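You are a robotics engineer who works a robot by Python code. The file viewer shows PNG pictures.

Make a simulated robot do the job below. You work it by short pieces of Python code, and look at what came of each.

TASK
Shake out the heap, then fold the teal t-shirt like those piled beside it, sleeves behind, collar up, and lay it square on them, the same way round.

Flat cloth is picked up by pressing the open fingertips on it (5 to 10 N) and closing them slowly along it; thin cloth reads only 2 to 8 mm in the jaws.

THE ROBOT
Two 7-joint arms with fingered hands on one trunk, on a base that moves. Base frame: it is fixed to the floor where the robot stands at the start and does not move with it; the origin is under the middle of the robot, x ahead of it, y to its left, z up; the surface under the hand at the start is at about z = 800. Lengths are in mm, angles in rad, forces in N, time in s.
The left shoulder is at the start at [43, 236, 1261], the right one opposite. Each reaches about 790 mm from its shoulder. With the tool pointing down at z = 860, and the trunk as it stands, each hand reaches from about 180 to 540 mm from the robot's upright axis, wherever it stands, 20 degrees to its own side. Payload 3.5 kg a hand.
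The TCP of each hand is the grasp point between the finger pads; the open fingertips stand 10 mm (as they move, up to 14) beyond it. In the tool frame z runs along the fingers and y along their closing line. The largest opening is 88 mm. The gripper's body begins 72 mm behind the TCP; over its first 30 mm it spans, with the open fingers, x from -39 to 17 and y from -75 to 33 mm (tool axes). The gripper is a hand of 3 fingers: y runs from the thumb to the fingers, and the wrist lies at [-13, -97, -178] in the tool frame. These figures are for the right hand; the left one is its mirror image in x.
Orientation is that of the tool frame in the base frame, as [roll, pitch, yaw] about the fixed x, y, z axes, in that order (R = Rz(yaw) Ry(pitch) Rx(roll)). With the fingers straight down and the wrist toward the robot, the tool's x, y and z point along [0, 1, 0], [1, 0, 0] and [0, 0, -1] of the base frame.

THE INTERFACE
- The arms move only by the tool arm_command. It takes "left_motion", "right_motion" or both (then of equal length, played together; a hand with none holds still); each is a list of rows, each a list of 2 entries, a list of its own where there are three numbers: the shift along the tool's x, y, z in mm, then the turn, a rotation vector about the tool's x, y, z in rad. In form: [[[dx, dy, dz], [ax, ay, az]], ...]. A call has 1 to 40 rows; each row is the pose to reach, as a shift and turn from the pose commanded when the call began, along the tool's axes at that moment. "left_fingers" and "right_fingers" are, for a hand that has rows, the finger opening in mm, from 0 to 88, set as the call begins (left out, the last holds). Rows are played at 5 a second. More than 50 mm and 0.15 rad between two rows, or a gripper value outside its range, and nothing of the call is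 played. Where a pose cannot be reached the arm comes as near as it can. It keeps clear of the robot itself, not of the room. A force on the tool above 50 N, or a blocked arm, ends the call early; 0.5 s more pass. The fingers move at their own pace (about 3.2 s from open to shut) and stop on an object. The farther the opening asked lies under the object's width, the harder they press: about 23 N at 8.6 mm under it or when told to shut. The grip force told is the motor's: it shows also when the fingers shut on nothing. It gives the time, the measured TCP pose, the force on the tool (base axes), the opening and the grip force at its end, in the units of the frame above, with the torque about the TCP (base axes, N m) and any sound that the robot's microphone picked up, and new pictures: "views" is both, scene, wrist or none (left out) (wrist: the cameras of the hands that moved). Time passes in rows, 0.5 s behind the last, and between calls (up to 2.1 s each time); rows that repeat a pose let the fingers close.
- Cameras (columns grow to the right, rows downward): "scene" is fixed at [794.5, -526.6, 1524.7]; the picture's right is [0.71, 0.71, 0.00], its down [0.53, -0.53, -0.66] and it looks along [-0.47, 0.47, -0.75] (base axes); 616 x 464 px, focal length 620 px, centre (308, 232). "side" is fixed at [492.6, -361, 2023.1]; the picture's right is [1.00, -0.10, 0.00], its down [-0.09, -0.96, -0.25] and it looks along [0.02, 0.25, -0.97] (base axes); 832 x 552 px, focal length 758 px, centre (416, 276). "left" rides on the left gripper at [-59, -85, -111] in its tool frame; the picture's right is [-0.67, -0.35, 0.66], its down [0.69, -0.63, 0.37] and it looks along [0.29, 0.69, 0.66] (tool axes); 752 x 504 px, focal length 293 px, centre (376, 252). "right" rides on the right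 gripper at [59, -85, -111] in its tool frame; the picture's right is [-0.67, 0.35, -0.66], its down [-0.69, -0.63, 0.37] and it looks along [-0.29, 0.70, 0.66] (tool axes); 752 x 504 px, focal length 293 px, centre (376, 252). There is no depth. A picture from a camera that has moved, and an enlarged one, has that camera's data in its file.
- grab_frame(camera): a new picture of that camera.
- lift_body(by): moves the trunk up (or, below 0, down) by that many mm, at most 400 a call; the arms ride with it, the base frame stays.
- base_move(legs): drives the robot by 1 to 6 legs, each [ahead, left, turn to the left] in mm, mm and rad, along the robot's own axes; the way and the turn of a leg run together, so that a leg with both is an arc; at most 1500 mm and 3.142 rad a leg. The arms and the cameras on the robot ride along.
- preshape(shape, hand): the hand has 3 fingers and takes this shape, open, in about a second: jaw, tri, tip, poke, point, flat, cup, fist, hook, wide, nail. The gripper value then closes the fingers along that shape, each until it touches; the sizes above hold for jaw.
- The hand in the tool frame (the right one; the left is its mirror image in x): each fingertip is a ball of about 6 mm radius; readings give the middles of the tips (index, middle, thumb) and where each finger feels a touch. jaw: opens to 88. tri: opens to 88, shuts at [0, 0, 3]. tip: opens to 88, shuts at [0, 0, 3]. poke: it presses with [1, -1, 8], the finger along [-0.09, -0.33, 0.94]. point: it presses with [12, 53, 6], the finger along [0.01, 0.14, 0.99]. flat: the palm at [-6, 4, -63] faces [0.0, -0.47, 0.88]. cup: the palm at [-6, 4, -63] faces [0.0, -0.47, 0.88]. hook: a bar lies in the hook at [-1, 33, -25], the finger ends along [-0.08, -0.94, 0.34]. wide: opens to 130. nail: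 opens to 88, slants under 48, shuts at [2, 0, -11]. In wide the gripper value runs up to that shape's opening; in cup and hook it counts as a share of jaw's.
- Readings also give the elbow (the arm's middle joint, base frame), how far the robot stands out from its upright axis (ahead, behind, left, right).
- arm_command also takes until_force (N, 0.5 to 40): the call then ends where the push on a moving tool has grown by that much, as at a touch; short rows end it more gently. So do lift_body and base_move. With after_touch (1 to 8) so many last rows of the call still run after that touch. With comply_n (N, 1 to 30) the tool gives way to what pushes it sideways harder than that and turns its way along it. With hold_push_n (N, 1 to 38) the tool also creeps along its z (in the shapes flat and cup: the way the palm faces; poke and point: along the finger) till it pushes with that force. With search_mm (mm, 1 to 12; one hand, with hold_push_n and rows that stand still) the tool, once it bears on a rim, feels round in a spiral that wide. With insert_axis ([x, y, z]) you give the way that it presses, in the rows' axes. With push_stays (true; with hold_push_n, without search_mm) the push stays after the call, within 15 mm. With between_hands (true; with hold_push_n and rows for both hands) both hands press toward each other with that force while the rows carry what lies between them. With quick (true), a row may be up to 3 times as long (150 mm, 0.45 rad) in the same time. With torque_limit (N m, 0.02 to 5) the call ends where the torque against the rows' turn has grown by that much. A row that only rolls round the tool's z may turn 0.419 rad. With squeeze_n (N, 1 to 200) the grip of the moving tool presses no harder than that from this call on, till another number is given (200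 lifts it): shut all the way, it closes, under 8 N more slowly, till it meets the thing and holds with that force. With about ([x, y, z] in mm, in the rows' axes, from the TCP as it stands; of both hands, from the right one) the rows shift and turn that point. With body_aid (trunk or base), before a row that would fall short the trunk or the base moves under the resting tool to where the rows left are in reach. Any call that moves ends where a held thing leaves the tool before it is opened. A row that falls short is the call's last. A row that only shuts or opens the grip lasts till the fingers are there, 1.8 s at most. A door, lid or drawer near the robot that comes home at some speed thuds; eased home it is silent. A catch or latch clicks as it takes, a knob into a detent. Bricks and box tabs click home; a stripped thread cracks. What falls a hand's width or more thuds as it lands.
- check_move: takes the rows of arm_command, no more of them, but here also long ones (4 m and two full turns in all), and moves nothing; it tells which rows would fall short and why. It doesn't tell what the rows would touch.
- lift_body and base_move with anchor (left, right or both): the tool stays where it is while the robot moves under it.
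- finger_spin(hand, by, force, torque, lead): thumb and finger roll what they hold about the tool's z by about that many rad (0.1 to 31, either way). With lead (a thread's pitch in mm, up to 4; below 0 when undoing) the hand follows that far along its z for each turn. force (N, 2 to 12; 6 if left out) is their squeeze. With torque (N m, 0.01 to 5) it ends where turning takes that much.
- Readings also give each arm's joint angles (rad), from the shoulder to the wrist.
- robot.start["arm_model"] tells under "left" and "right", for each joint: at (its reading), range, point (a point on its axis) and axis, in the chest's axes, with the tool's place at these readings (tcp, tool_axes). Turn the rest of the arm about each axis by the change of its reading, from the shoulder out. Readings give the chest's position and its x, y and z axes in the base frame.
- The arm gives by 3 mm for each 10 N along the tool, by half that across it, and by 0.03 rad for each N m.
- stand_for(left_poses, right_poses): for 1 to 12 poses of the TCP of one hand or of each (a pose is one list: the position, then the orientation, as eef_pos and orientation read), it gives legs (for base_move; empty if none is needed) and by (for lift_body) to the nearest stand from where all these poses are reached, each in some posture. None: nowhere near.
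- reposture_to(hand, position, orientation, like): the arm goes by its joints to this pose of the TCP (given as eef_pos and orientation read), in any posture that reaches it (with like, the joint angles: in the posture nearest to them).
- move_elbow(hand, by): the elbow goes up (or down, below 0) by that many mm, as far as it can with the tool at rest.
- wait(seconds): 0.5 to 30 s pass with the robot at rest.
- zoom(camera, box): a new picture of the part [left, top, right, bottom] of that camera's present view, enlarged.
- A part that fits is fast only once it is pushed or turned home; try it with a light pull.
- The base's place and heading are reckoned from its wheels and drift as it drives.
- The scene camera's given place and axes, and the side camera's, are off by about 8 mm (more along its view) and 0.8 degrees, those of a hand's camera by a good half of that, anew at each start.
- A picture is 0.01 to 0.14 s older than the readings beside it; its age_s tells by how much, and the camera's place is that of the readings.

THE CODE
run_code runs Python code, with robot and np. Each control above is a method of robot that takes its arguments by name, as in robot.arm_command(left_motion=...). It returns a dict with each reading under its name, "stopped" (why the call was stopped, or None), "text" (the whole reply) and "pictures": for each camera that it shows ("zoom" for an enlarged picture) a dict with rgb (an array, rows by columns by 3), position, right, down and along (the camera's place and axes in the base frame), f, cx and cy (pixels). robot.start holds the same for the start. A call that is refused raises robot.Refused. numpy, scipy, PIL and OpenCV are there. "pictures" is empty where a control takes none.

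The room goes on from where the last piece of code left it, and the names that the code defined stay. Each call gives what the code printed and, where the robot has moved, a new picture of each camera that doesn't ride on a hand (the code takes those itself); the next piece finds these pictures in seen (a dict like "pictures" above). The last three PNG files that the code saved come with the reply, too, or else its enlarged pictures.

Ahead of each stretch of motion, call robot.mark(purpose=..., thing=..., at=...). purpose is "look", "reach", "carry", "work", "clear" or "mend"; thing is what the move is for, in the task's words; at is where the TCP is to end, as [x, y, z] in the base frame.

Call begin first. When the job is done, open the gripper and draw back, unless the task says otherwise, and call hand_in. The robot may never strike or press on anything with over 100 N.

Request:
begin()

```text
The code runs in /workdir/runs/start0.
t: 0.0
left_eef_pos: [474.1, 26.4, 1124.5]
left_orientation: [-3.14, -0.002, 1.571]
left_contact_force: [0.0, 0.0, 0.0]
left_ft_torque: [0.0, 0.0, 0.0]
left_grip_width: 87.7
left_gripper_force: 0.2
left_shape: jaw
left_fingertips: [[-4.2, 48.2, 1.5], [8.6, 49.9, 3.3], [-0.3, -49.6, 1.4]]
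left_joint angles: [1.241, 0.501, -0.803, 1.904, 1.635, -2.417, 2.164]
left_elbow: [330.0, 298.0, 1185.0]
right_eef_pos: [345.6, -297.6, 1026.0]
right_orientation: [-3.138, -0.002, 1.573]
right_contact_force: [0.0, 0.0, 0.0]
right_ft_torque: [0.0, 0.0, 0.0]
right_grip_width: 87.7
right_gripper_force: 0.0
right_shape: jaw
right_fingertips: [[4.8, 48.8, 2.7], [-8.8, 49.2, 2.6], [-0.8, -49.8, 1.8]]
right_joint angles: [0.063, 1.0, 0.002, 2.515, 1.368, -1.932, 1.389]
right_elbow: [61.0, -493.0, 1087.0]
trunk travel left (down, up): [-325.0, 129.0]
robot x, y, heading: [1.0, 0.2, -0.002]
stands out: [540.0, 230.0, 360.0, 570.0]
chest position: [-13.7, -1.3, 1250.0]
chest axes: [[0.9989, 0.0001, -0.0479], [0.0, 1.0, 0.0011], [0.0479, -0.0011, 0.9989]]
at 0 s; pictures: scene, side
```

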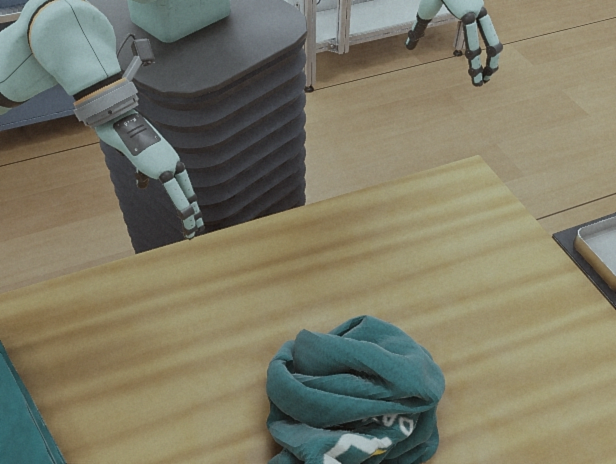

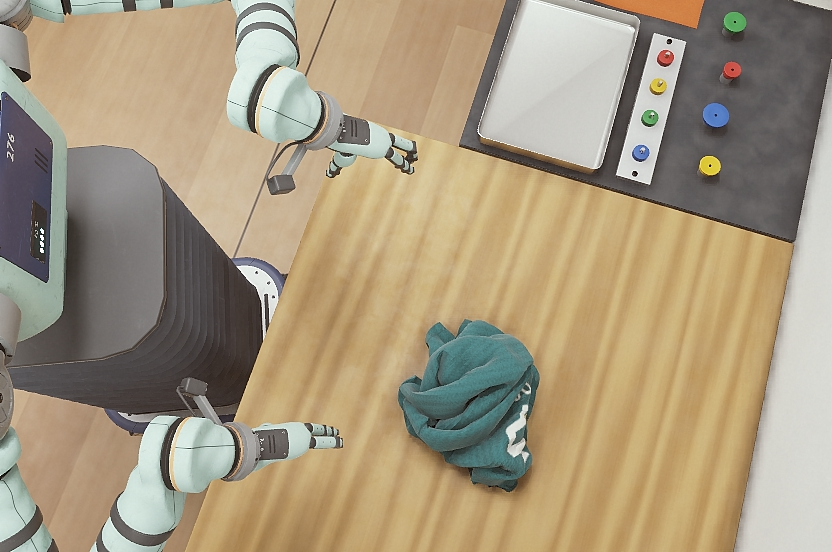

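```python
from PIL import Image
import os, json
print(os.getcwd())
def save(p,name):
    Image.fromarray(np.asarray(p['rgb']).astype(np.uint8)).save(name)
for c in ['left','right']:
    r=robot.grab_frame(camera=c)
    p=r['pictures'][c]
    save(p,c+'.png')
    print({k:v for k,v in p.items() if k!='rgb'})
print(robot.start.keys())
for c,p in robot.start['pictures'].items():
    print(c,{k:v for k,v in p.items() if k!='rgb'})
print(robot.start['arm_model'])
```

```text
/workdir/runs/start0
{'position': array([ 390. ,  -33.3, 1235. ]), 'right': array([-0.3503, -0.6681, -0.6565]), 'down': array([-0.6292,  0.687 , -0.3634]), 'along': array([ 0.6938,  0.2857, -0.661 ]), 'f': 292.9, 'cx': 376.0, 'cy': 252.0, 'age_s': 0.046}
{'position': array([ 261.6, -238.9, 1136.7]), 'right': array([ 0.3509, -0.6702,  0.6539]), 'down': array([-0.6305, -0.6854, -0.3642]), 'along': array([ 0.6923, -0.2845, -0.6632]), 'f': 292.9, 'cx': 376.0, 'cy': 252.0, 'age_s': 0.049}
dict_keys(['stopped', 'text', 't', 'left_eef_pos', 'left_orientation', 'left_contact_force', 'left_ft_torque', 'left_grip_width', 'left_gripper_force', 'left_shape', 'left_fingertips', 'left_joint angles', 'left_elbow', 'right_eef_pos', 'right_orientation', 'right_contact_force', 'right_ft_torque', 'right_grip_width', 'right_gripper_force', 'right_shape', 'right_fingertips', 'right_joint angles', 'right_elbow', 'trunk travel left (down, up)', 'robot x, y, heading', 'stands out', 'chest position', 'chest axes', 'pictures', 'arm_model'])
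scene {'position': array([ 794.5, -526.6, 1524.7]), 'right': array([0.7091, 0.7051, 0.    ]), 'down': array([ 0.5291, -0.5321, -0.661 ]), 'along': array([-0.4661,  0.4687, -0.7504]), 'f': 620.2, 'cx': 308.0, 'cy': 232.0, 'age_s': 0.033}
right {'position': array([ 261.6, -238.9, 1136.7]), 'right': array([ 0.3509, -0.6702,  0.6539]), 'down': array([-0.6305, -0.6854, -0.3642]), 'along': array([ 0.6923, -0.2845, -0.6632]), 'f': 292.9, 'cx': 376.0, 'cy': 252.0, 'age_s': 0.049}
left {'position': array([ 390. ,  -33.3, 1235. ]), 'right': array([-0.3503, -0.6681, -0.6565]), 'down': array([-0.6292,  0.687 , -0.3634]), 'along': array([ 0.6938,  0.2857, -0.661 ]), 'f': 292.9, 'cx': 376.0, 'cy': 252.0, 'age_s': 0.046}
side {'position': array([ 492.6, -361. , 2023.1]), 'right': array([ 0.9952, -0.0975,  0.    ]), 'down': array([-0.0944, -0.9642, -0.2479]), 'along': array([ 0.0242,  0.2467, -0.9688]), 'f': 758.3, 'cx': 416.0, 'cy': 276.0, 'age_s': 0.054}
{'left': {'at': [1.24023, 0.50108, -0.8025, 1.90381, 1.63572, -2.41676, 2.16386], 'range': [[-1.15192, 2.96706], [-0.40143, 2.56563], [-2.56563, 2.56563], [0.03491, 2.51327], [-2.86234, 2.86234], [-2.86234, 2.86234], [-3.00197, 3.00197]], 'point': [[37.5, 174.3, 0.9], [56.3, 237.8, 13.7], [140.1, 263.5, -8.2], [346.0, 298.8, -48.7], [378.1, 216.2, -11.9], [385.5, 41.4, 72.8], [420.7, 41.4, 30.5]], 'axis': [[0.0005, -0.9557, -0.2945], [0.3229, -0.2786, 0.9045], [-0.9273, -0.2845, 0.2434], [-0.1005, -0.4371, -0.8938], [-0.0377, 0.8994, -0.4356], [-0.8723, 0.4832, -0.0753], [-0.6401, -0.0007, 0.7683]], 'slides': [False, False, False, False, False, False, False], 'tcp': [490.9, 28.8, -100.1], 'tool_axes': [[-0.0009, 1.0, 0.0001], [0.9988, 0.0009, 0.0488], [0.0488, 0.0002, -0.9988]]}, 'right': {'at': [0.06266, 1.00077, 0.00244, 2.51502, 1.36851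, -1.93208, 1.38841], 'range': [[-1.15192, 2.96706], [-0.40143, 2.56563], [-2.56563, 2.56563], [0.03491, 2.51327], [-2.86234, 2.86234], [-2.86234, 2.86234], [-3.00197, 3.00197]], 'point': [[37.5, -171.7, 1.3], [38.8, -239.1, 1.4], [43.2, -315.1, -47.1], [82.3, -492.1, -158.5], [156.4, -442.7, -122.9], [262.4, -308.1, -31.0], [297.5, -308.1, -73.4]], 'axis': [[-0.0006, -0.955, 0.2965], [-0.9979, -0.0185, -0.0617], [0.0488, -0.842, -0.5372], [-0.0445, -0.5392, 0.841], [0.5455, 0.6921, 0.4726], [0.9751, -0.1546, 0.1592], [0.6387, 0.0004, -0.7695]], 'slides': [False, False, False, False, False, False, False], 'tcp': [367.5, -295.4, -204.1], 'tool_axes': [[-0.0023, 1.0, -0.0013], [0.9989, 0.0023, 0.047], [0.047, -0.0012, -0.9989]]}}
at 0 s; pictures: left.png, right.png
```

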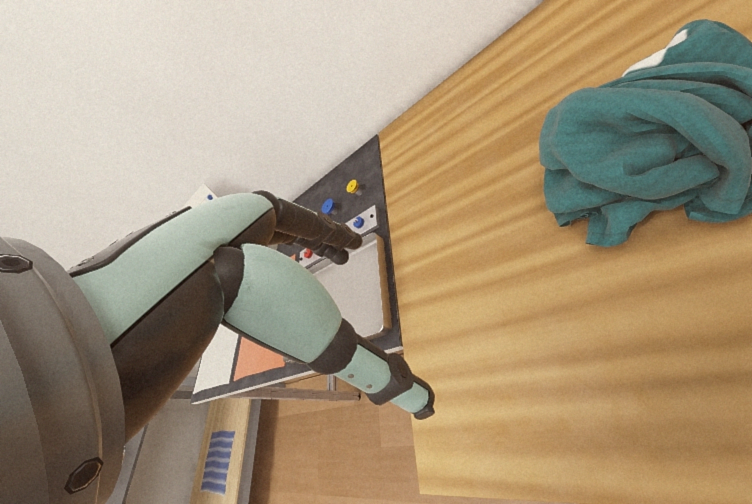

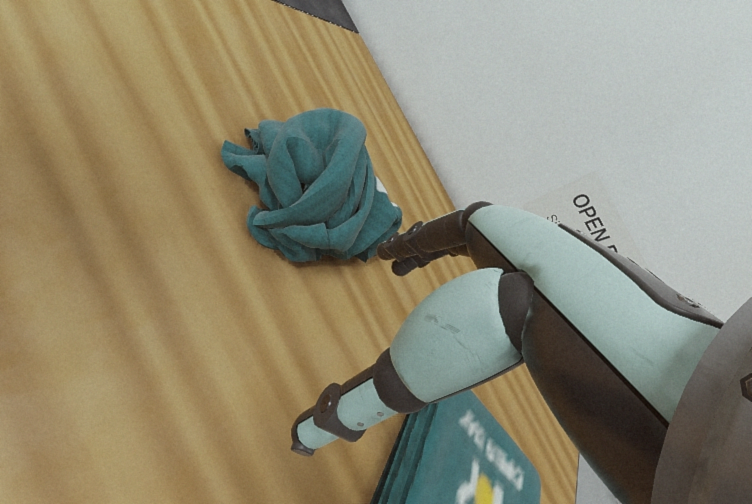

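```python
import cv2
from scipy.spatial.transform import Rotation as Rot
def ray(p,u,v):
    d=np.array(p['along'])+np.array(p['right'])*(u-p['cx'])/p['f']+np.array(p['down'])*(v-p['cy'])/p['f']
    return d/np.linalg.norm(d)
def onz(p,u,v,z=800):
    d=ray(p,u,v); o=np.array(p['position'])
    return o+d*(z-o[2])/d[2]
def proj(p,X):
    X=np.asarray(X,float)-np.array(p['position'])
    w=X@np.array(p['along'])
    return np.stack([p['cx']+p['f']*(X@np.array(p['right']))/w, p['cy']+p['f']*(X@np.array(p['down']))/w],-1),w
def tri(obs):
    A=np.zeros((3,3));b=np.zeros(3)
    for p,u,v in obs:
        d=ray(p,u,v);M=np.eye(3)-np.outer(d,d);A+=M;b+=M@np.array(p['position'])
    X=np.linalg.solve(A,b)
    return X,[np.linalg.norm((np.eye(3)-np.outer(ray(p,u,v),ray(p,u,v)))@(X-np.array(p['position']))) for p,u,v in obs]
def ortho(p,z=800,xr=(100,1100),yr=(-1000,400),s=1.0,grid=100):
    # picture: up = +x, left = +y
    xs=np.arange(xr[1],xr[0],-1/s); ys=np.arange(yr[1],yr[0],-1/s)
    Y,X=np.meshgrid(ys,xs)
    P=np.stack([X,Y,np.full_like(X,z)],-1)
    uv,w=proj(p,P); uv[w<=1]=-10
    im=cv2.remap(np.asarray(p['rgb']).astype(np.uint8),uv[...,0].astype(np.float32),uv[...,1].astype(np.float32),cv2.INTER_CUBIC)
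    im=np.ascontiguousarray(im)
    if grid:
        ov=im.copy()
        for x in range(int(np.ceil(xr[0]/grid))*grid,xr[1]+1,grid):
            r=int((xr[1]-x)*s); cv2.line(ov,(0,r),(im.shape[1],r),(255,255,255),1); cv2.putText(im,str(x),(2,r-2),0,0.4,(255,0,0),1);cv2.putText(ov,str(x),(2,r-2),0,0.4,(255,0,0),1)
        for y in range(int(np.ceil(yr[0]/grid))*grid,yr[1]+1,grid):
            c=int((yr[1]-y)*s); cv2.line(ov,(c,0),(c,im.shape[0]),(255,255,255),1); cv2.putText(im,str(y),(c+2,12),0,0.4,(255,0,0),1);cv2.putText(ov,str(y),(c+2,12),0,0.4,(255,0,0),1)
        im=cv2.addWeighted(im,0.7,ov,0.3,0)
    return im
def sv(im,n): Image.fromarray(im).save(n)
P0=robot.start['pictures']
for c in ['side','right','scene']:
    sv(ortho(P0[c],s=0.8),'o_'+c+'.png')
for uv in [(378,128),(793,243),(737,551),(186,551),(460,147)]:
    print(uv,onz(P0['side'],*uv))
for uv in [(478,155),(0,295),(615,325)]:
    print(uv,onz(P0['scene'],*uv))
```

```text
(378, 128) [482.9695433  223.39336123 800.        ]
(793, 243) [1160.42794533  -54.35182055  800.        ]
(737, 551) [ 967.70883833 -527.64211152  800.        ]
(186, 551) [ 132.28042102 -445.79497457  800.        ]
(460, 147) [621.9615543  173.67075486 800.        ]
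(478, 155) [428.62113106 262.83391672 800.        ]
(0, 295) [ 116.817871   -469.43675081  800.        ]
(615, 325) [763.99845504 102.91282325 800.        ]
at 0 s; pictures: o_side.png, o_right.png, o_scene.png
```

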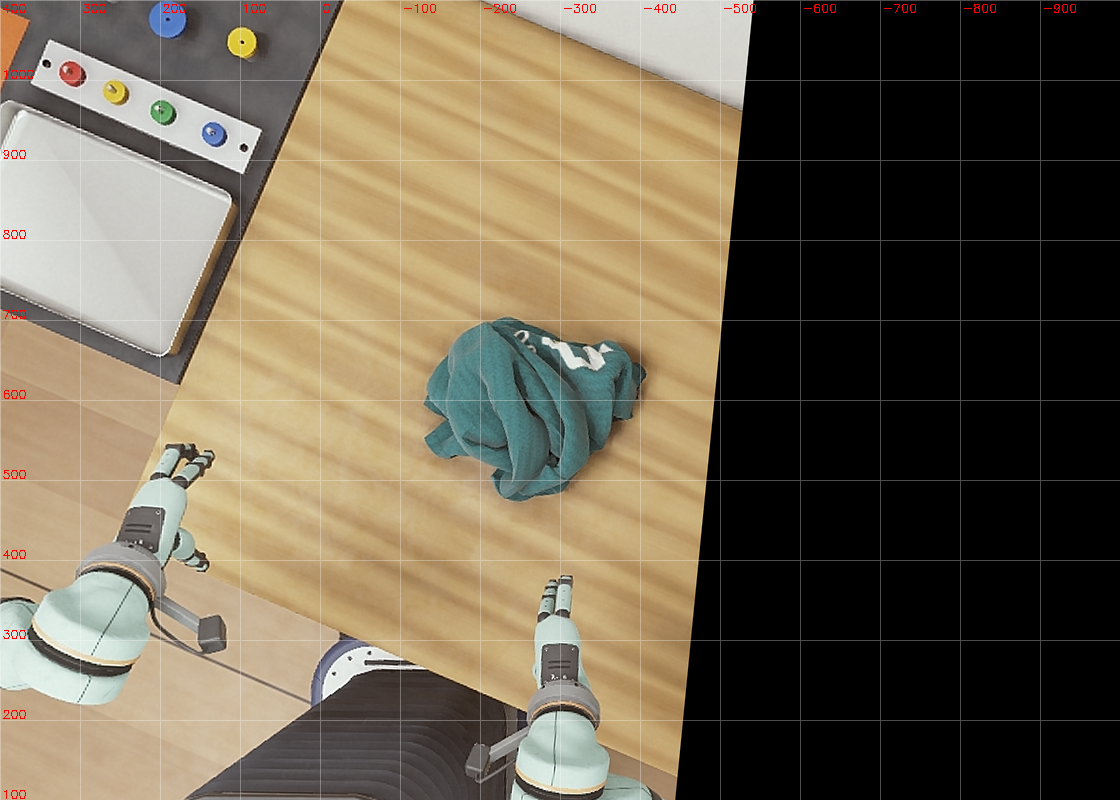

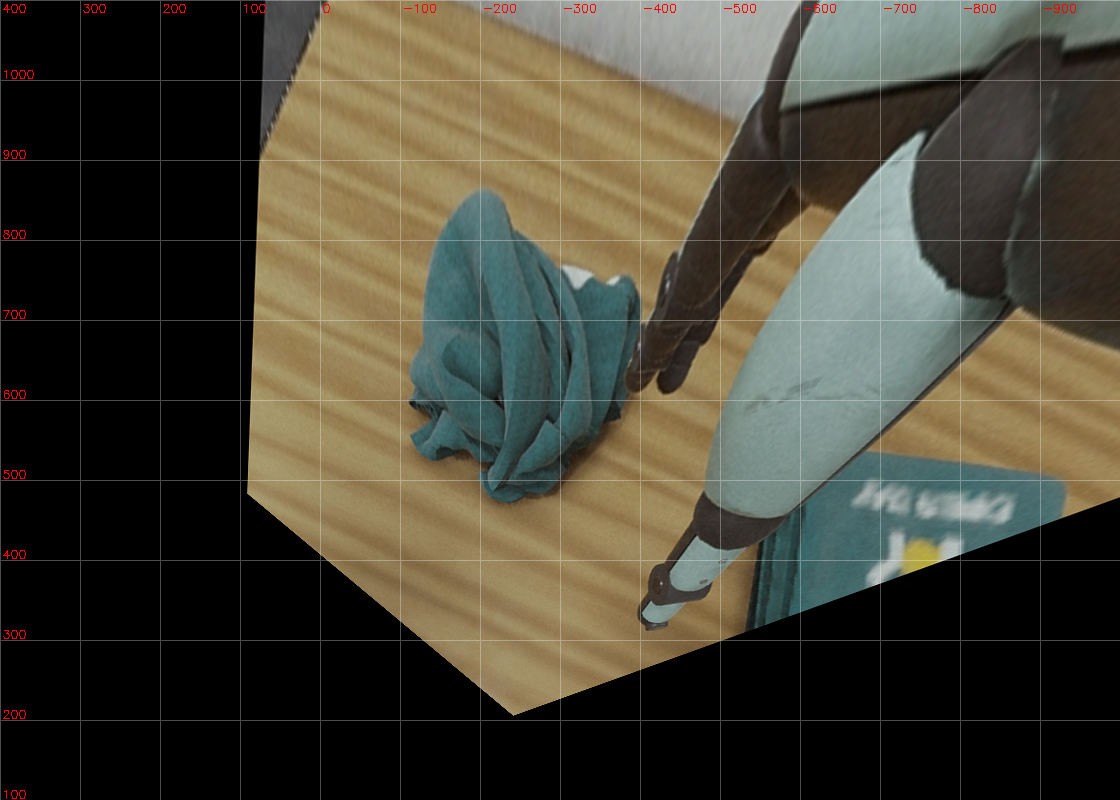

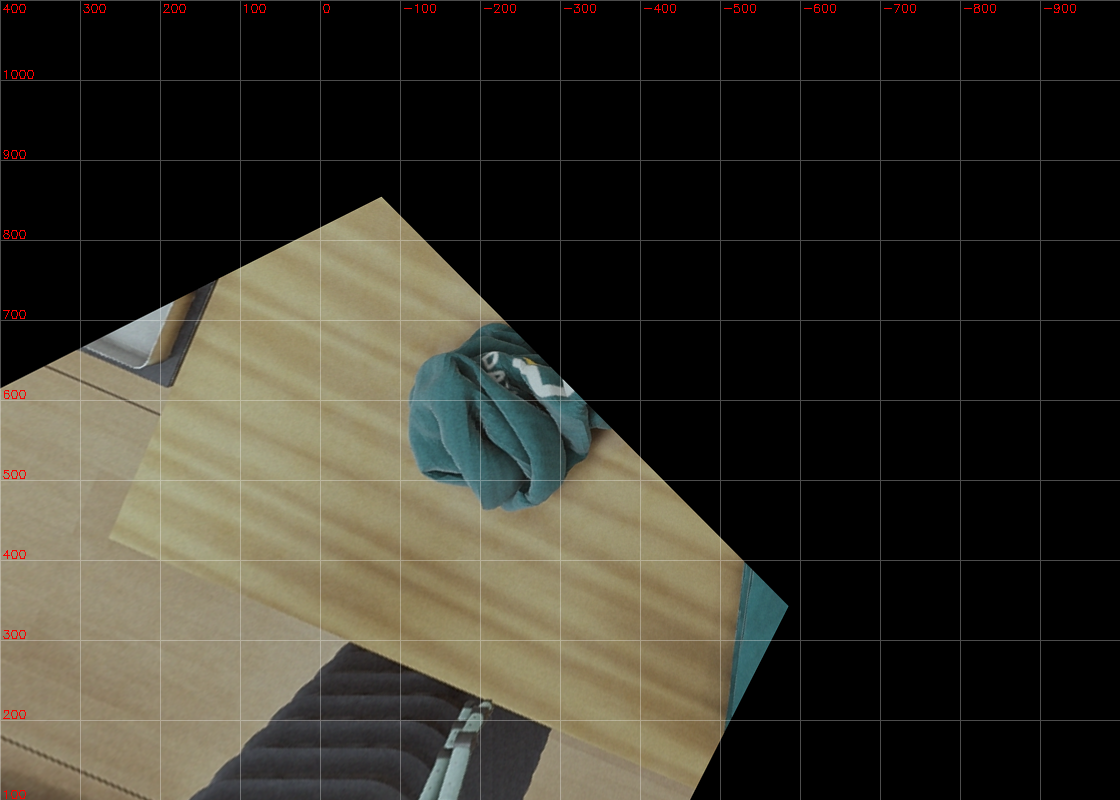

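```python
r=robot.zoom(camera='side',box=[380,305,560,505]); Zs=r['pictures']['zoom']; save(Zs,'z1.png'); print({k:v for k,v in Zs.items() if k!='rgb'}, Zs['rgb'].shape)
r=robot.zoom(camera='right',box=[350,370,570,504]); Zr=r['pictures']['zoom']; save(Zr,'z2.png')
r=robot.zoom(camera='right',box=[205,95,415,280]); Zr2=r['pictures']['zoom']; save(Zr2,'z3.png')
```

```text
{'position': array([ 492.6, -361. , 2023.1]), 'right': array([ 0.9952, -0.0975,  0.    ]), 'down': array([-0.0944, -0.9642, -0.2479]), 'along': array([ 0.0242,  0.2467, -0.9688]), 'f': 2092.9, 'cx': 267.0, 'cy': -80.0, 'age_s': 0.054} (552, 832, 3)
at 0 s; pictures: z1.png, z2.png, z3.png
```

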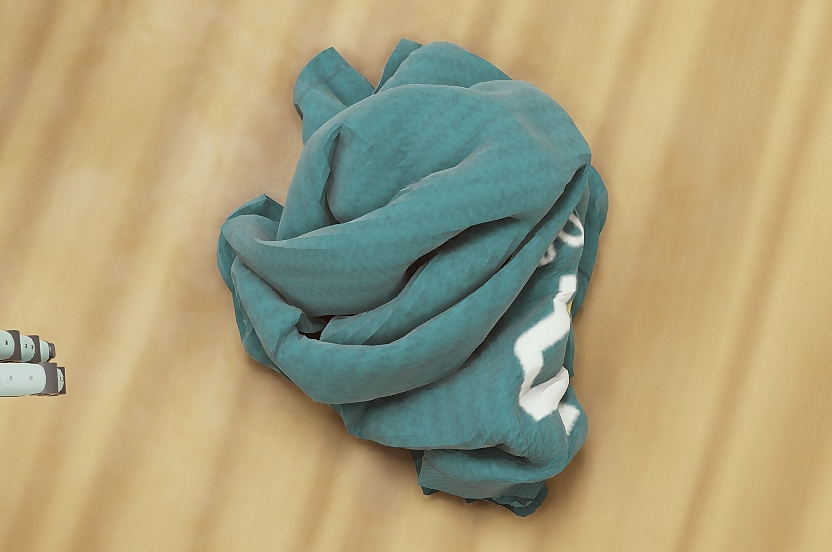

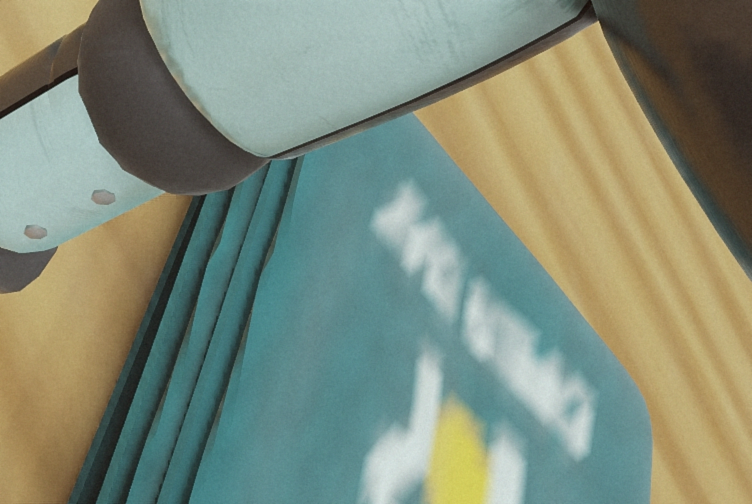

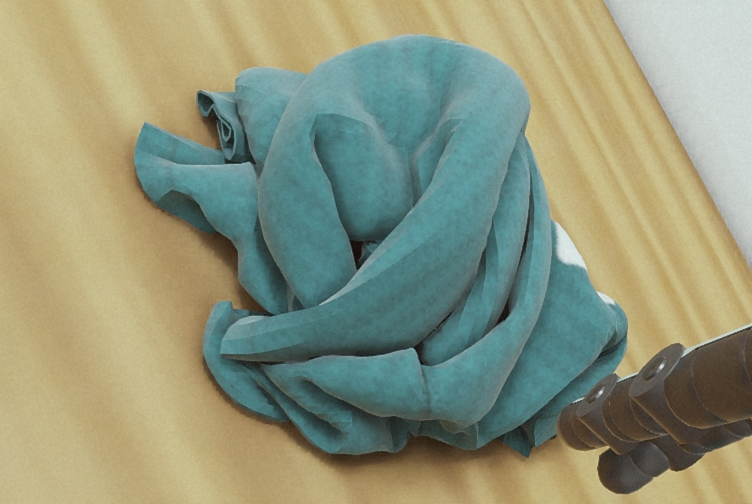

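```python
r=robot.zoom(camera='left',box=[520,10,752,260]); Zl=r['pictures']['zoom']; save(Zl,'z1.png')
r=robot.zoom(camera='scene',box=[250,305,460,464]); Zc=r['pictures']['zoom']; save(Zc,'z2.png')
r=robot.zoom(camera='scene',box=[0,320,120,464]); Zc2=r['pictures']['zoom']; save(Zc2,'z3.png')
```

```text
at 0 s; pictures: z1.png, z2.png, z3.png
```

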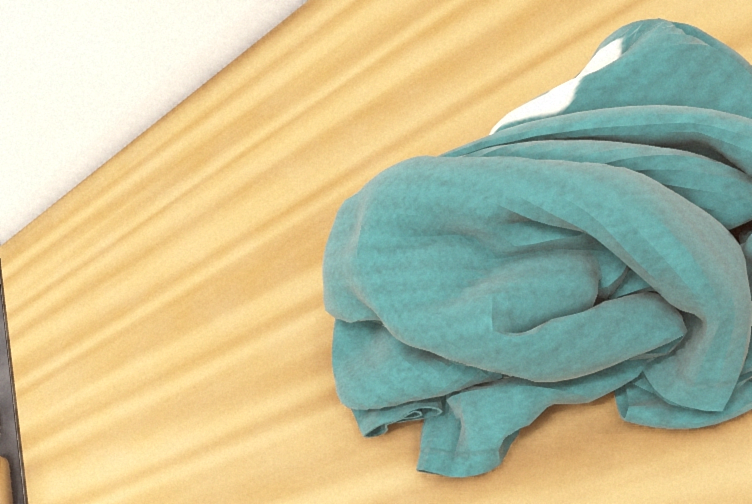

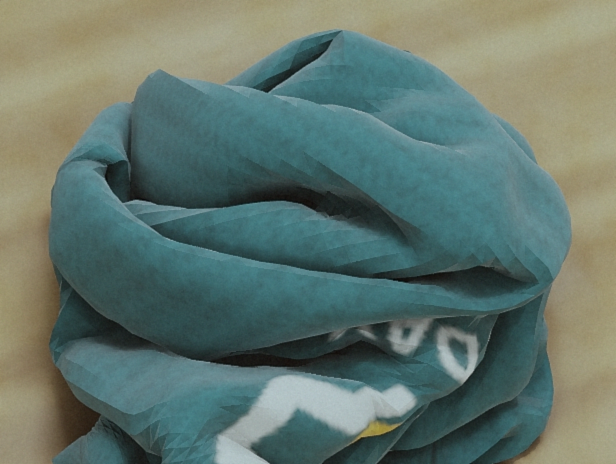

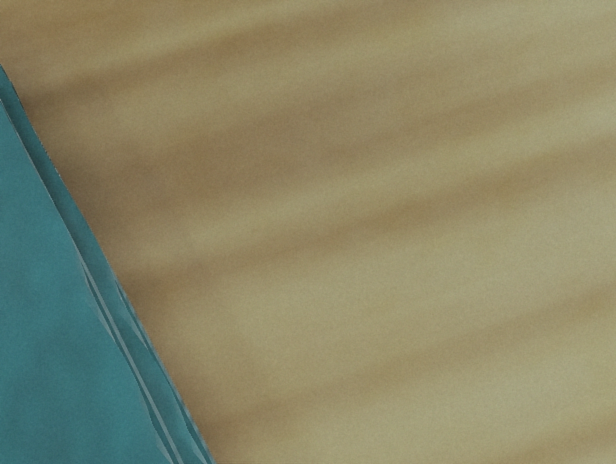

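```python
r=robot.zoom(camera='scene',box=[80,0,340,260]); Z1=r['pictures']['zoom']; save(Z1,'z1.png')
r=robot.zoom(camera='side',box=[0,120,340,460]); Z2=r['pictures']['zoom']; save(Z2,'z2.png')
th=np.radians(-23)
def ori_down(yaw): return [np.pi,0,np.pi/2+yaw]
for x in [500,550,600,650,700,750,800]:
    print(x,robot.stand_for(right_poses=[[x,-200,805]+ori_down(0)])['text'])
```

```text
500 legs: []
by: 0.0
550 legs: []
by: -100.0
600 legs: []
by: -200.0
650 legs: []
by: -200.0
700 legs: []
by: -300.0
750 legs: [[150.0, 0.0, 0.0]]
by: -200.0
800 legs: [[150.0, 0.0, 0.0]]
by: -200.0
at 0 s; pictures: scene, side, z1.png, z2.png
```

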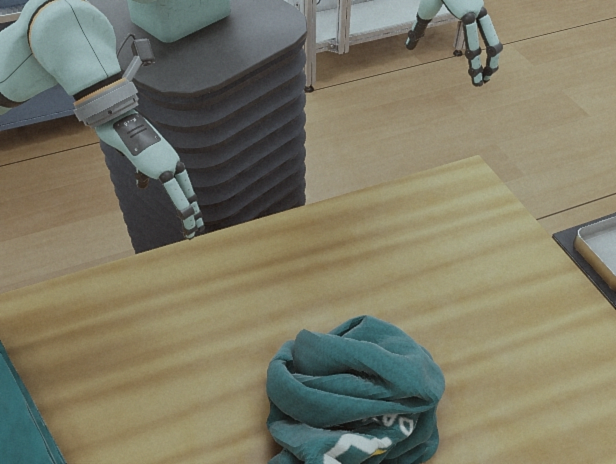

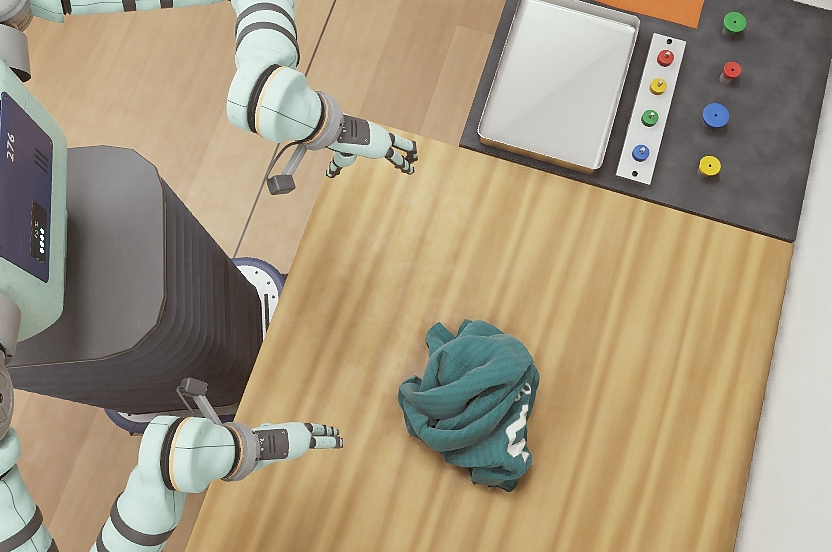

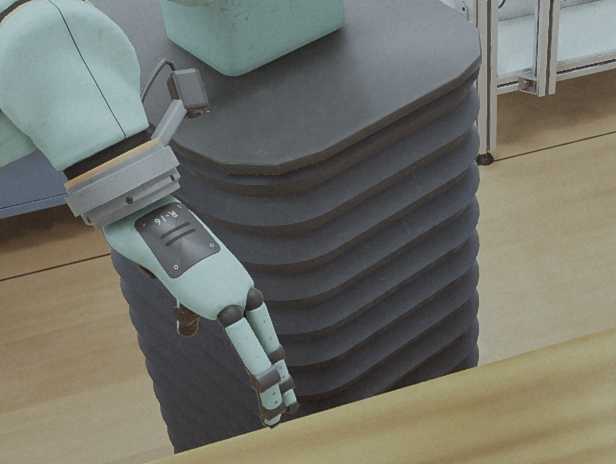

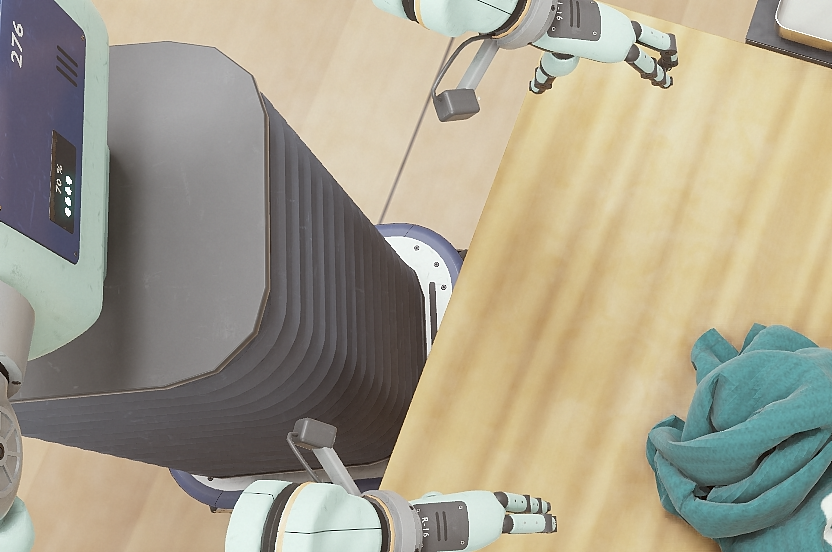

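```python
print(tri([(Z2,266,112),(Z1,480,58)]))
print(tri([(Z2,267,290),(Z1,315,165)]))
print(tri([(Z2,217,372),(Z1,222,164)]))
# heap features
print('apex',tri([(Zs,340,123),(Zr2,318,115),(Zc,340,32)]))
print('corner',tri([(Zr2,222,355),(Zl,724,411)]))
print('leftflap',tri([(Zs,331,47),(Zr2,146,122),(Zl,418,470)]))
print('roll',tri([(Zs,402,38),(Zr2,198,92),(Zl,365,436)]))
print('seam',tri([(Zs,303,313),(Zr2,415,349),(Zc,128,163)]))
AM=robot.start['arm_model']
def fk(hand,q,full=False):
    m=AM[hand]; R=np.eye(3); t=np.zeros(3); pts=[];axs=[]
    for i in range(7):
        a=np.array(m['axis'][i]);a=a/np.linalg.norm(a); p=np.array(m['point'][i])
        pts.append(R@p+t); axs.append(R@a)
        Ri=Rot.from_rotvec(a*(q[i]-m['at'][i])).as_matrix()
        t=t+R@(p-Ri@p); R=R@Ri
    tcp=R@np.array(m['tcp'])+t; Rt=R@np.array(m['tool_axes']).T
    return (tcp,Rt,np.array(pts),np.array(axs)) if full else (tcp,Rt)
S=robot.start
Cc=np.array(S['chest position']);Cr=np.array(S['chest axes']).T
for h in ['left','right']:
    p,R=fk(h,S[h+'_joint angles']); print(Cr@p+Cc, S[h+'_eef_pos'])
for d in [100,200,300,400,500,600]:
    rr=robot.check_move(right_motion=[[[0,d,200],[0,0,0]]]); print(d,rr['text'])
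```

```text
(array([ 183.42564483,   66.61724587, 1015.45596896]), [np.float64(12.621151804225807), np.float64(12.62115180422582)])
(array([163.15028199, -90.78317559, 977.35861419]), [np.float64(2.455899023714638), np.float64(2.455899023714659)])
(array([ 127.2433642 , -158.84345697,  994.34355095]), [np.float64(6.026148465262847), np.float64(6.026148465262761)])
apex (array([ 547.98689014, -181.90414839,  892.72573621]), [np.float64(8.578416640136133), np.float64(5.956810923879344), np.float64(2.96422406004569)])
corner (array([ 489.71672602, -220.2733583 ,  802.59671124]), [np.float64(5.313492222566123), np.float64(5.313492222566188)])
leftflap (array([ 558.55181482, -119.91377396,  802.12815394]), [np.float64(12.185852639489303), np.float64(7.412035910459285), np.float64(9.757282957756933)])
roll (array([ 600.81154646, -118.01736891,  800.55586577]), [np.float64(12.269819222131458), np.float64(7.736963711331669), np.float64(9.745548114059034)])
seam (array([ 518.17816565, -278.89696203,  864.46814325]), [np.float64(9.191175404796256), np.float64(4.159198383455522), np.float64(5.848968130218758)])
[ 471.95576851   27.56777241 1126.79011849] [474.1, 26.4, 1124.5]
[ 343.70890343 -296.20449706 1028.16871885] [345.6, -297.6, 1026.0]
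100 every row is in reach
right fingertips at the last pose, as now bent (base frame): [[493.0, -291.0, 825.0], [494.0, -305.0, 824.0], [394.0, -296.0, 827.0]]
200 every row is in reach
right fingertips at the last pose, as now bent (base frame): [[593.0, -291.0, 825.0], [594.0, -305.0, 824.0], [494.0, -296.0, 826.0]]
300 every row is in reach
right fingertips at the last pose, as now bent (base frame): [[693.0, -291.0, 825.0], [694.0, -305.0, 824.0], [594.0, -296.0, 826.0]]
400 right hand would fall short: row 1 (row 1: the arm is stretched; short by 71.0 mm and 0.0 rad; the last pose is in reach with the trunk moved by -200.0 mm; with body_aid the robot looks for a place from which the rows are in reach)
right fingertips at the last pose, as now bent (base frame): [[793.0, -291.0, 825.0], [794.0, -305.0, 824.0], [694.0, -296.0, 826.0]]
500 right hand would fall short: row 1 (row 1: the arm is stretched; short by 164.0 mm and 0.0 rad; the last pose is in reach with the trunk moved by -300.0 mm; with body_aid the robot looks for a place from which the rows are in reach)
right fingertips at the last pose, as now bent (base frame): [[893.0, -290.0, 825.0], [894.0, -304.0, 824.0], [794.0, -296.0, 826.0]]
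600 right hand would fall short: row 1 (row 1: the arm is stretched; short by 260.0 mm and 0.0 rad; no clear posture reaches the last pose from here; it does with the base 200.0 mm ahead and 0.0 to the left and the trunk moved by -300.0; with body_aid the robot looks for a place from which the rows are in reach)
right fingertips at the last pose, as now bent (base frame): [[993.0, -290.0, 825.0], [994.0, -304.0, 824.0], [894.0, -295.0, 826.0]]
at 0 s; pictures: scene, side
```

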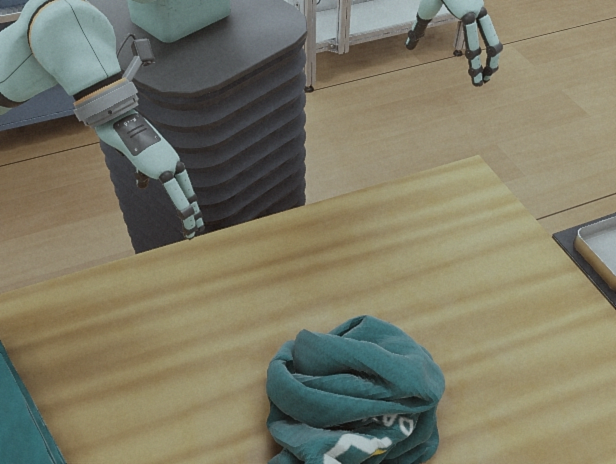

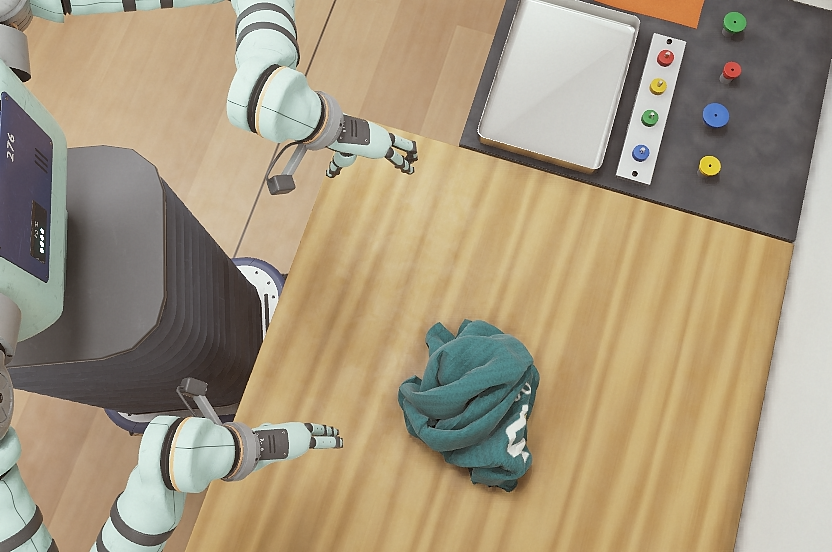

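```python
TH=np.radians(-22.8)
RT=Rot.from_euler('z',TH).as_matrix()   # table frame -> base frame
def T2B(p): return RT@np.asarray(p,float)
def B2T(p): return RT.T@np.asarray(p,float)
def camT(p):
    q=dict(p)
    for k in ['position','right','down','along']: q[k]=RT.T@np.array(p[k],float)
    return q
ST={'r':robot.start}
def upd(r):
    ST['r']=r; return r
def pose(h,r=None):
    r=r or ST['r']
    return B2T(r[h+'_eef_pos']), RT.T@Rot.from_euler('xyz',r[h+'_orientation']).as_matrix()
def show(r=None):
    r=r or ST['r']
    print('t',r['t'],'stopped',r['stopped'])
    for h in ['left','right']:
        p,R=pose(h,r)
        print(h,np.round(p,1),'z',np.round(R[:,2],2),'y',np.round(R[:,1],2),'F',np.round(B2T(r[h+'_contact_force']),1),'w',r[h+'_grip_width'],'gf',r[h+'_gripper_force'],'q',np.round(r[h+'_joint angles'],2),'elb',np.round(B2T(r[h+'_elbow'])))
    b=r['robot x, y, heading']
    print('base',np.round(B2T([b[0],b[1],0])[:2],1),round(np.degrees(b[2]-TH),1),'chest',np.round(B2T(r['chest position'])),'tilt',round(np.degrees(np.arcsin(-r['chest axes'][0][2])),1),'trunk',r['trunk travel left (down, up)'],'out',r['stands out'])
def mark(purpose,thing,at):
    robot.mark(purpose=purpose,thing=thing,at=[float(x) for x in T2B(at)])
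mark('reach','heap (teal t-shirt)',[380,-250,1026])
# goal u=20, v=50 in the table frame
g=T2B([20,50,0])[:2]
a=TH/2; c,s=np.cos(a),np.sin(a); k=(TH/2)/np.sin(TH/2)
leg=[k*(c*g[0]+s*g[1]),k*(-s*g[0]+c*g[1]),TH]
r=upd(robot.base_move(legs=[[float(x) for x in leg]])); show()
def grab(c):
    return robot.grab_frame(camera=c)['pictures'][c]
pr=grab('right'); save(pr,'right.png')
sv(ortho(camT(pr),z=850,xr=(200,1100),yr=(-900,300)),'o_right.png')
print({k:v for k,v in r['pictures']['scene'].items() if k!='rgb'})
```

```text
t 1.8 stopped None
left [ 492.8   76.1 1124.7] z [-0.  0. -1.] y [ 1.  0. -0.] F [-1.1 -0.2 -1.8] w 87.7 gf 0.1 q [ 1.24  0.5  -0.8   1.9   1.64 -2.42  2.16] elb [ 349.  347. 1185.]
right [ 364.7 -248.3 1026. ] z [-0.  0. -1.] y [ 1.  0. -0.] F [-0.2  0.7 -0.3] w 87.7 gf 0.0 q [ 0.06  1.    0.    2.52  1.37 -1.93  1.39] elb [  81. -444. 1087.]
base [15.9 49.9] 0.2 chest [   5.   47. 1250.] tilt 2.7 trunk [-325.0, 129.0] out [540.0, 250.0, 360.0, 570.0]
{'position': array([ 794.5, -526.6, 1524.7]), 'right': array([0.7091, 0.7051, 0.    ]), 'down': array([ 0.5291, -0.5321, -0.661 ]), 'along': array([-0.4661,  0.4687, -0.7504]), 'f': 620.2, 'cx': 308.0, 'cy': 232.0, 'age_s': 0.046}
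at 2 s; pictures: scene, side, right.png, o_right.png
```

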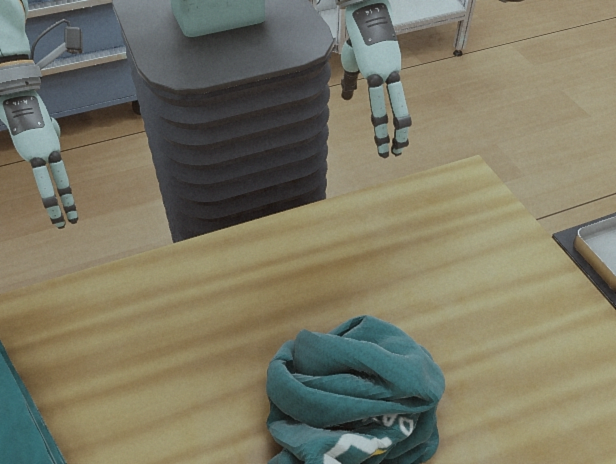

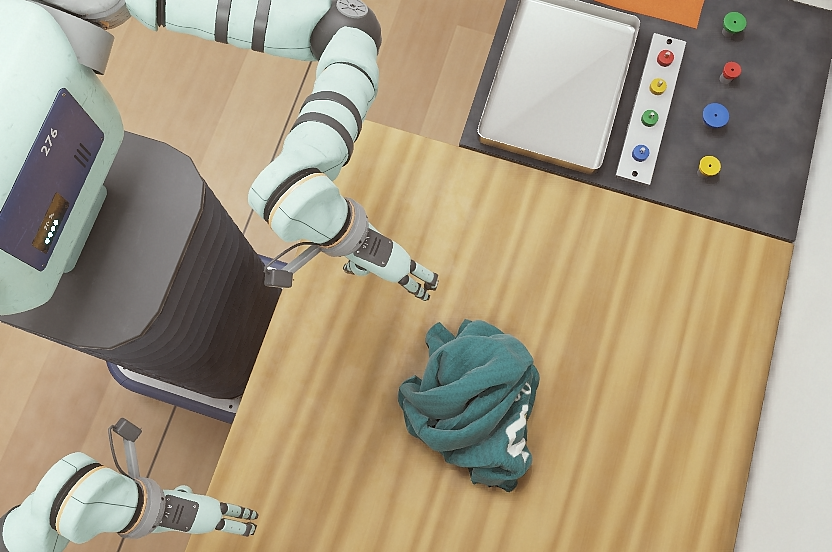

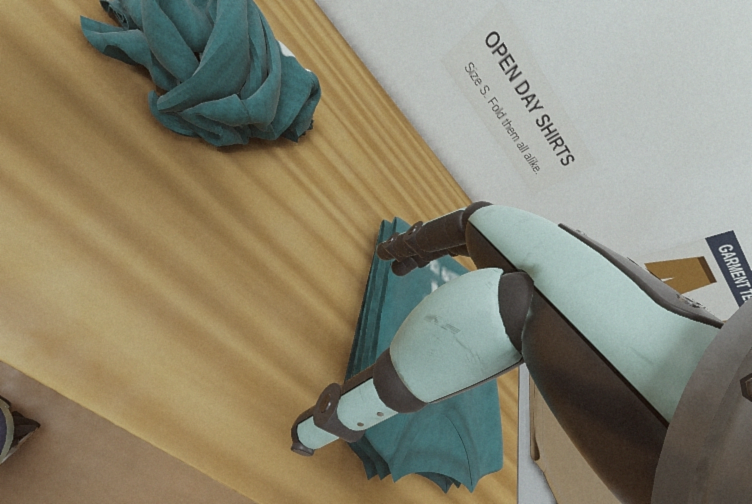

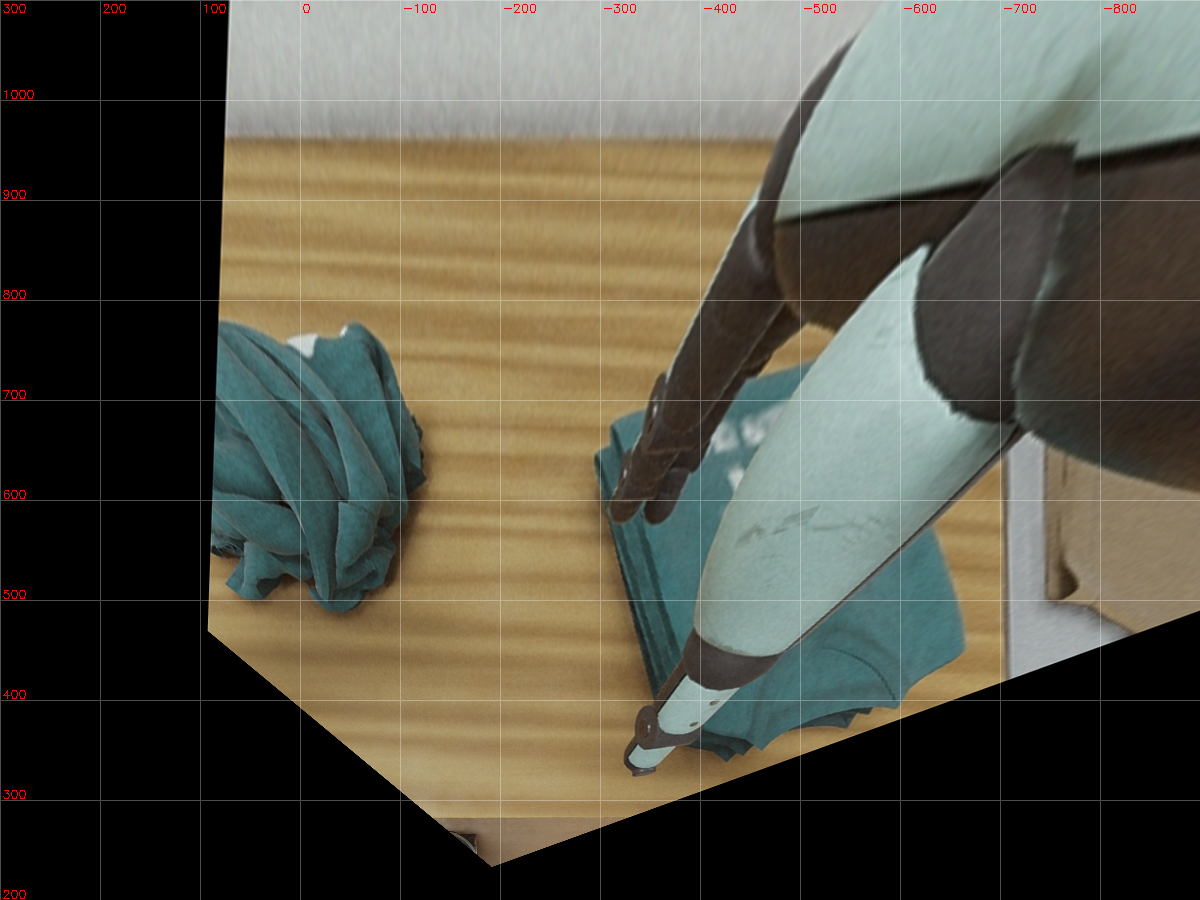

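```python
PR1=camT(pr)
r=robot.zoom(camera='right',box=[320,350,540,500]); ZP1=camT(r['pictures']['zoom']); save(ZP1,'z1.png')
r=robot.zoom(camera='right',box=[340,190,520,330]); ZP2=camT(r['pictures']['zoom']); save(ZP2,'z2.png')
pl=camT(grab('left')); PL1=pl; save(pl,'left.png')
```

```text
at 2 s; pictures: z1.png, z2.png, left.png
```

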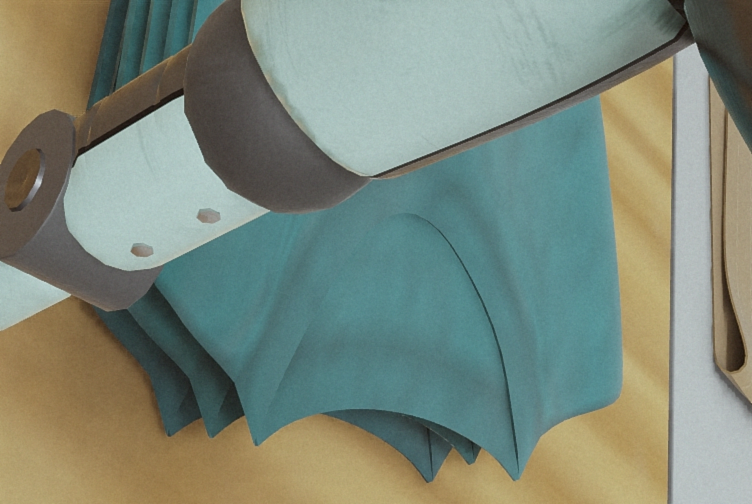

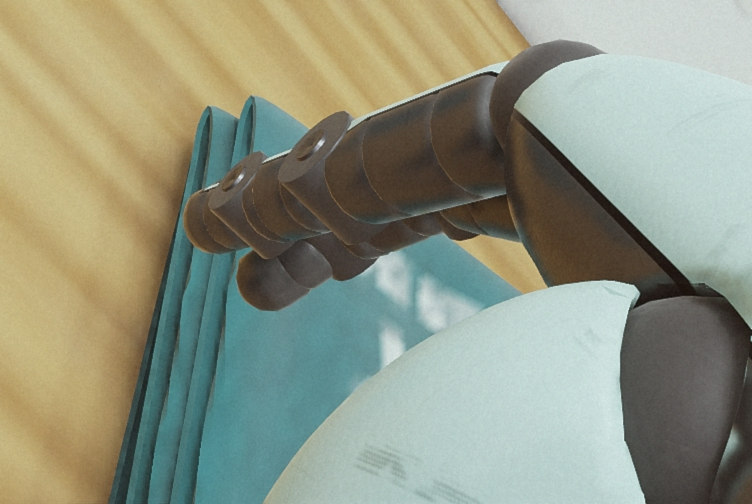

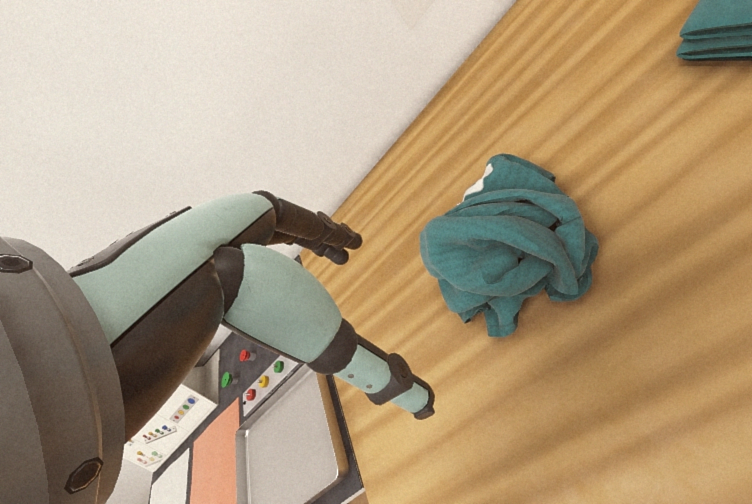

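```python
def zoom(c,box,name):
    z=camT(robot.zoom(camera=c,box=[int(b) for b in box])['pictures']['zoom']); save(z,name); return z
ZL=zoom('left',[440,220,610,345],'z1.png')
ZR=zoom('right',[70,0,330,160],'z2.png')
ZS=zoom('side',[390,310,510,470],'z3.png')
```

```text
at 2 s; pictures: z1.png, z2.png, z3.png
```

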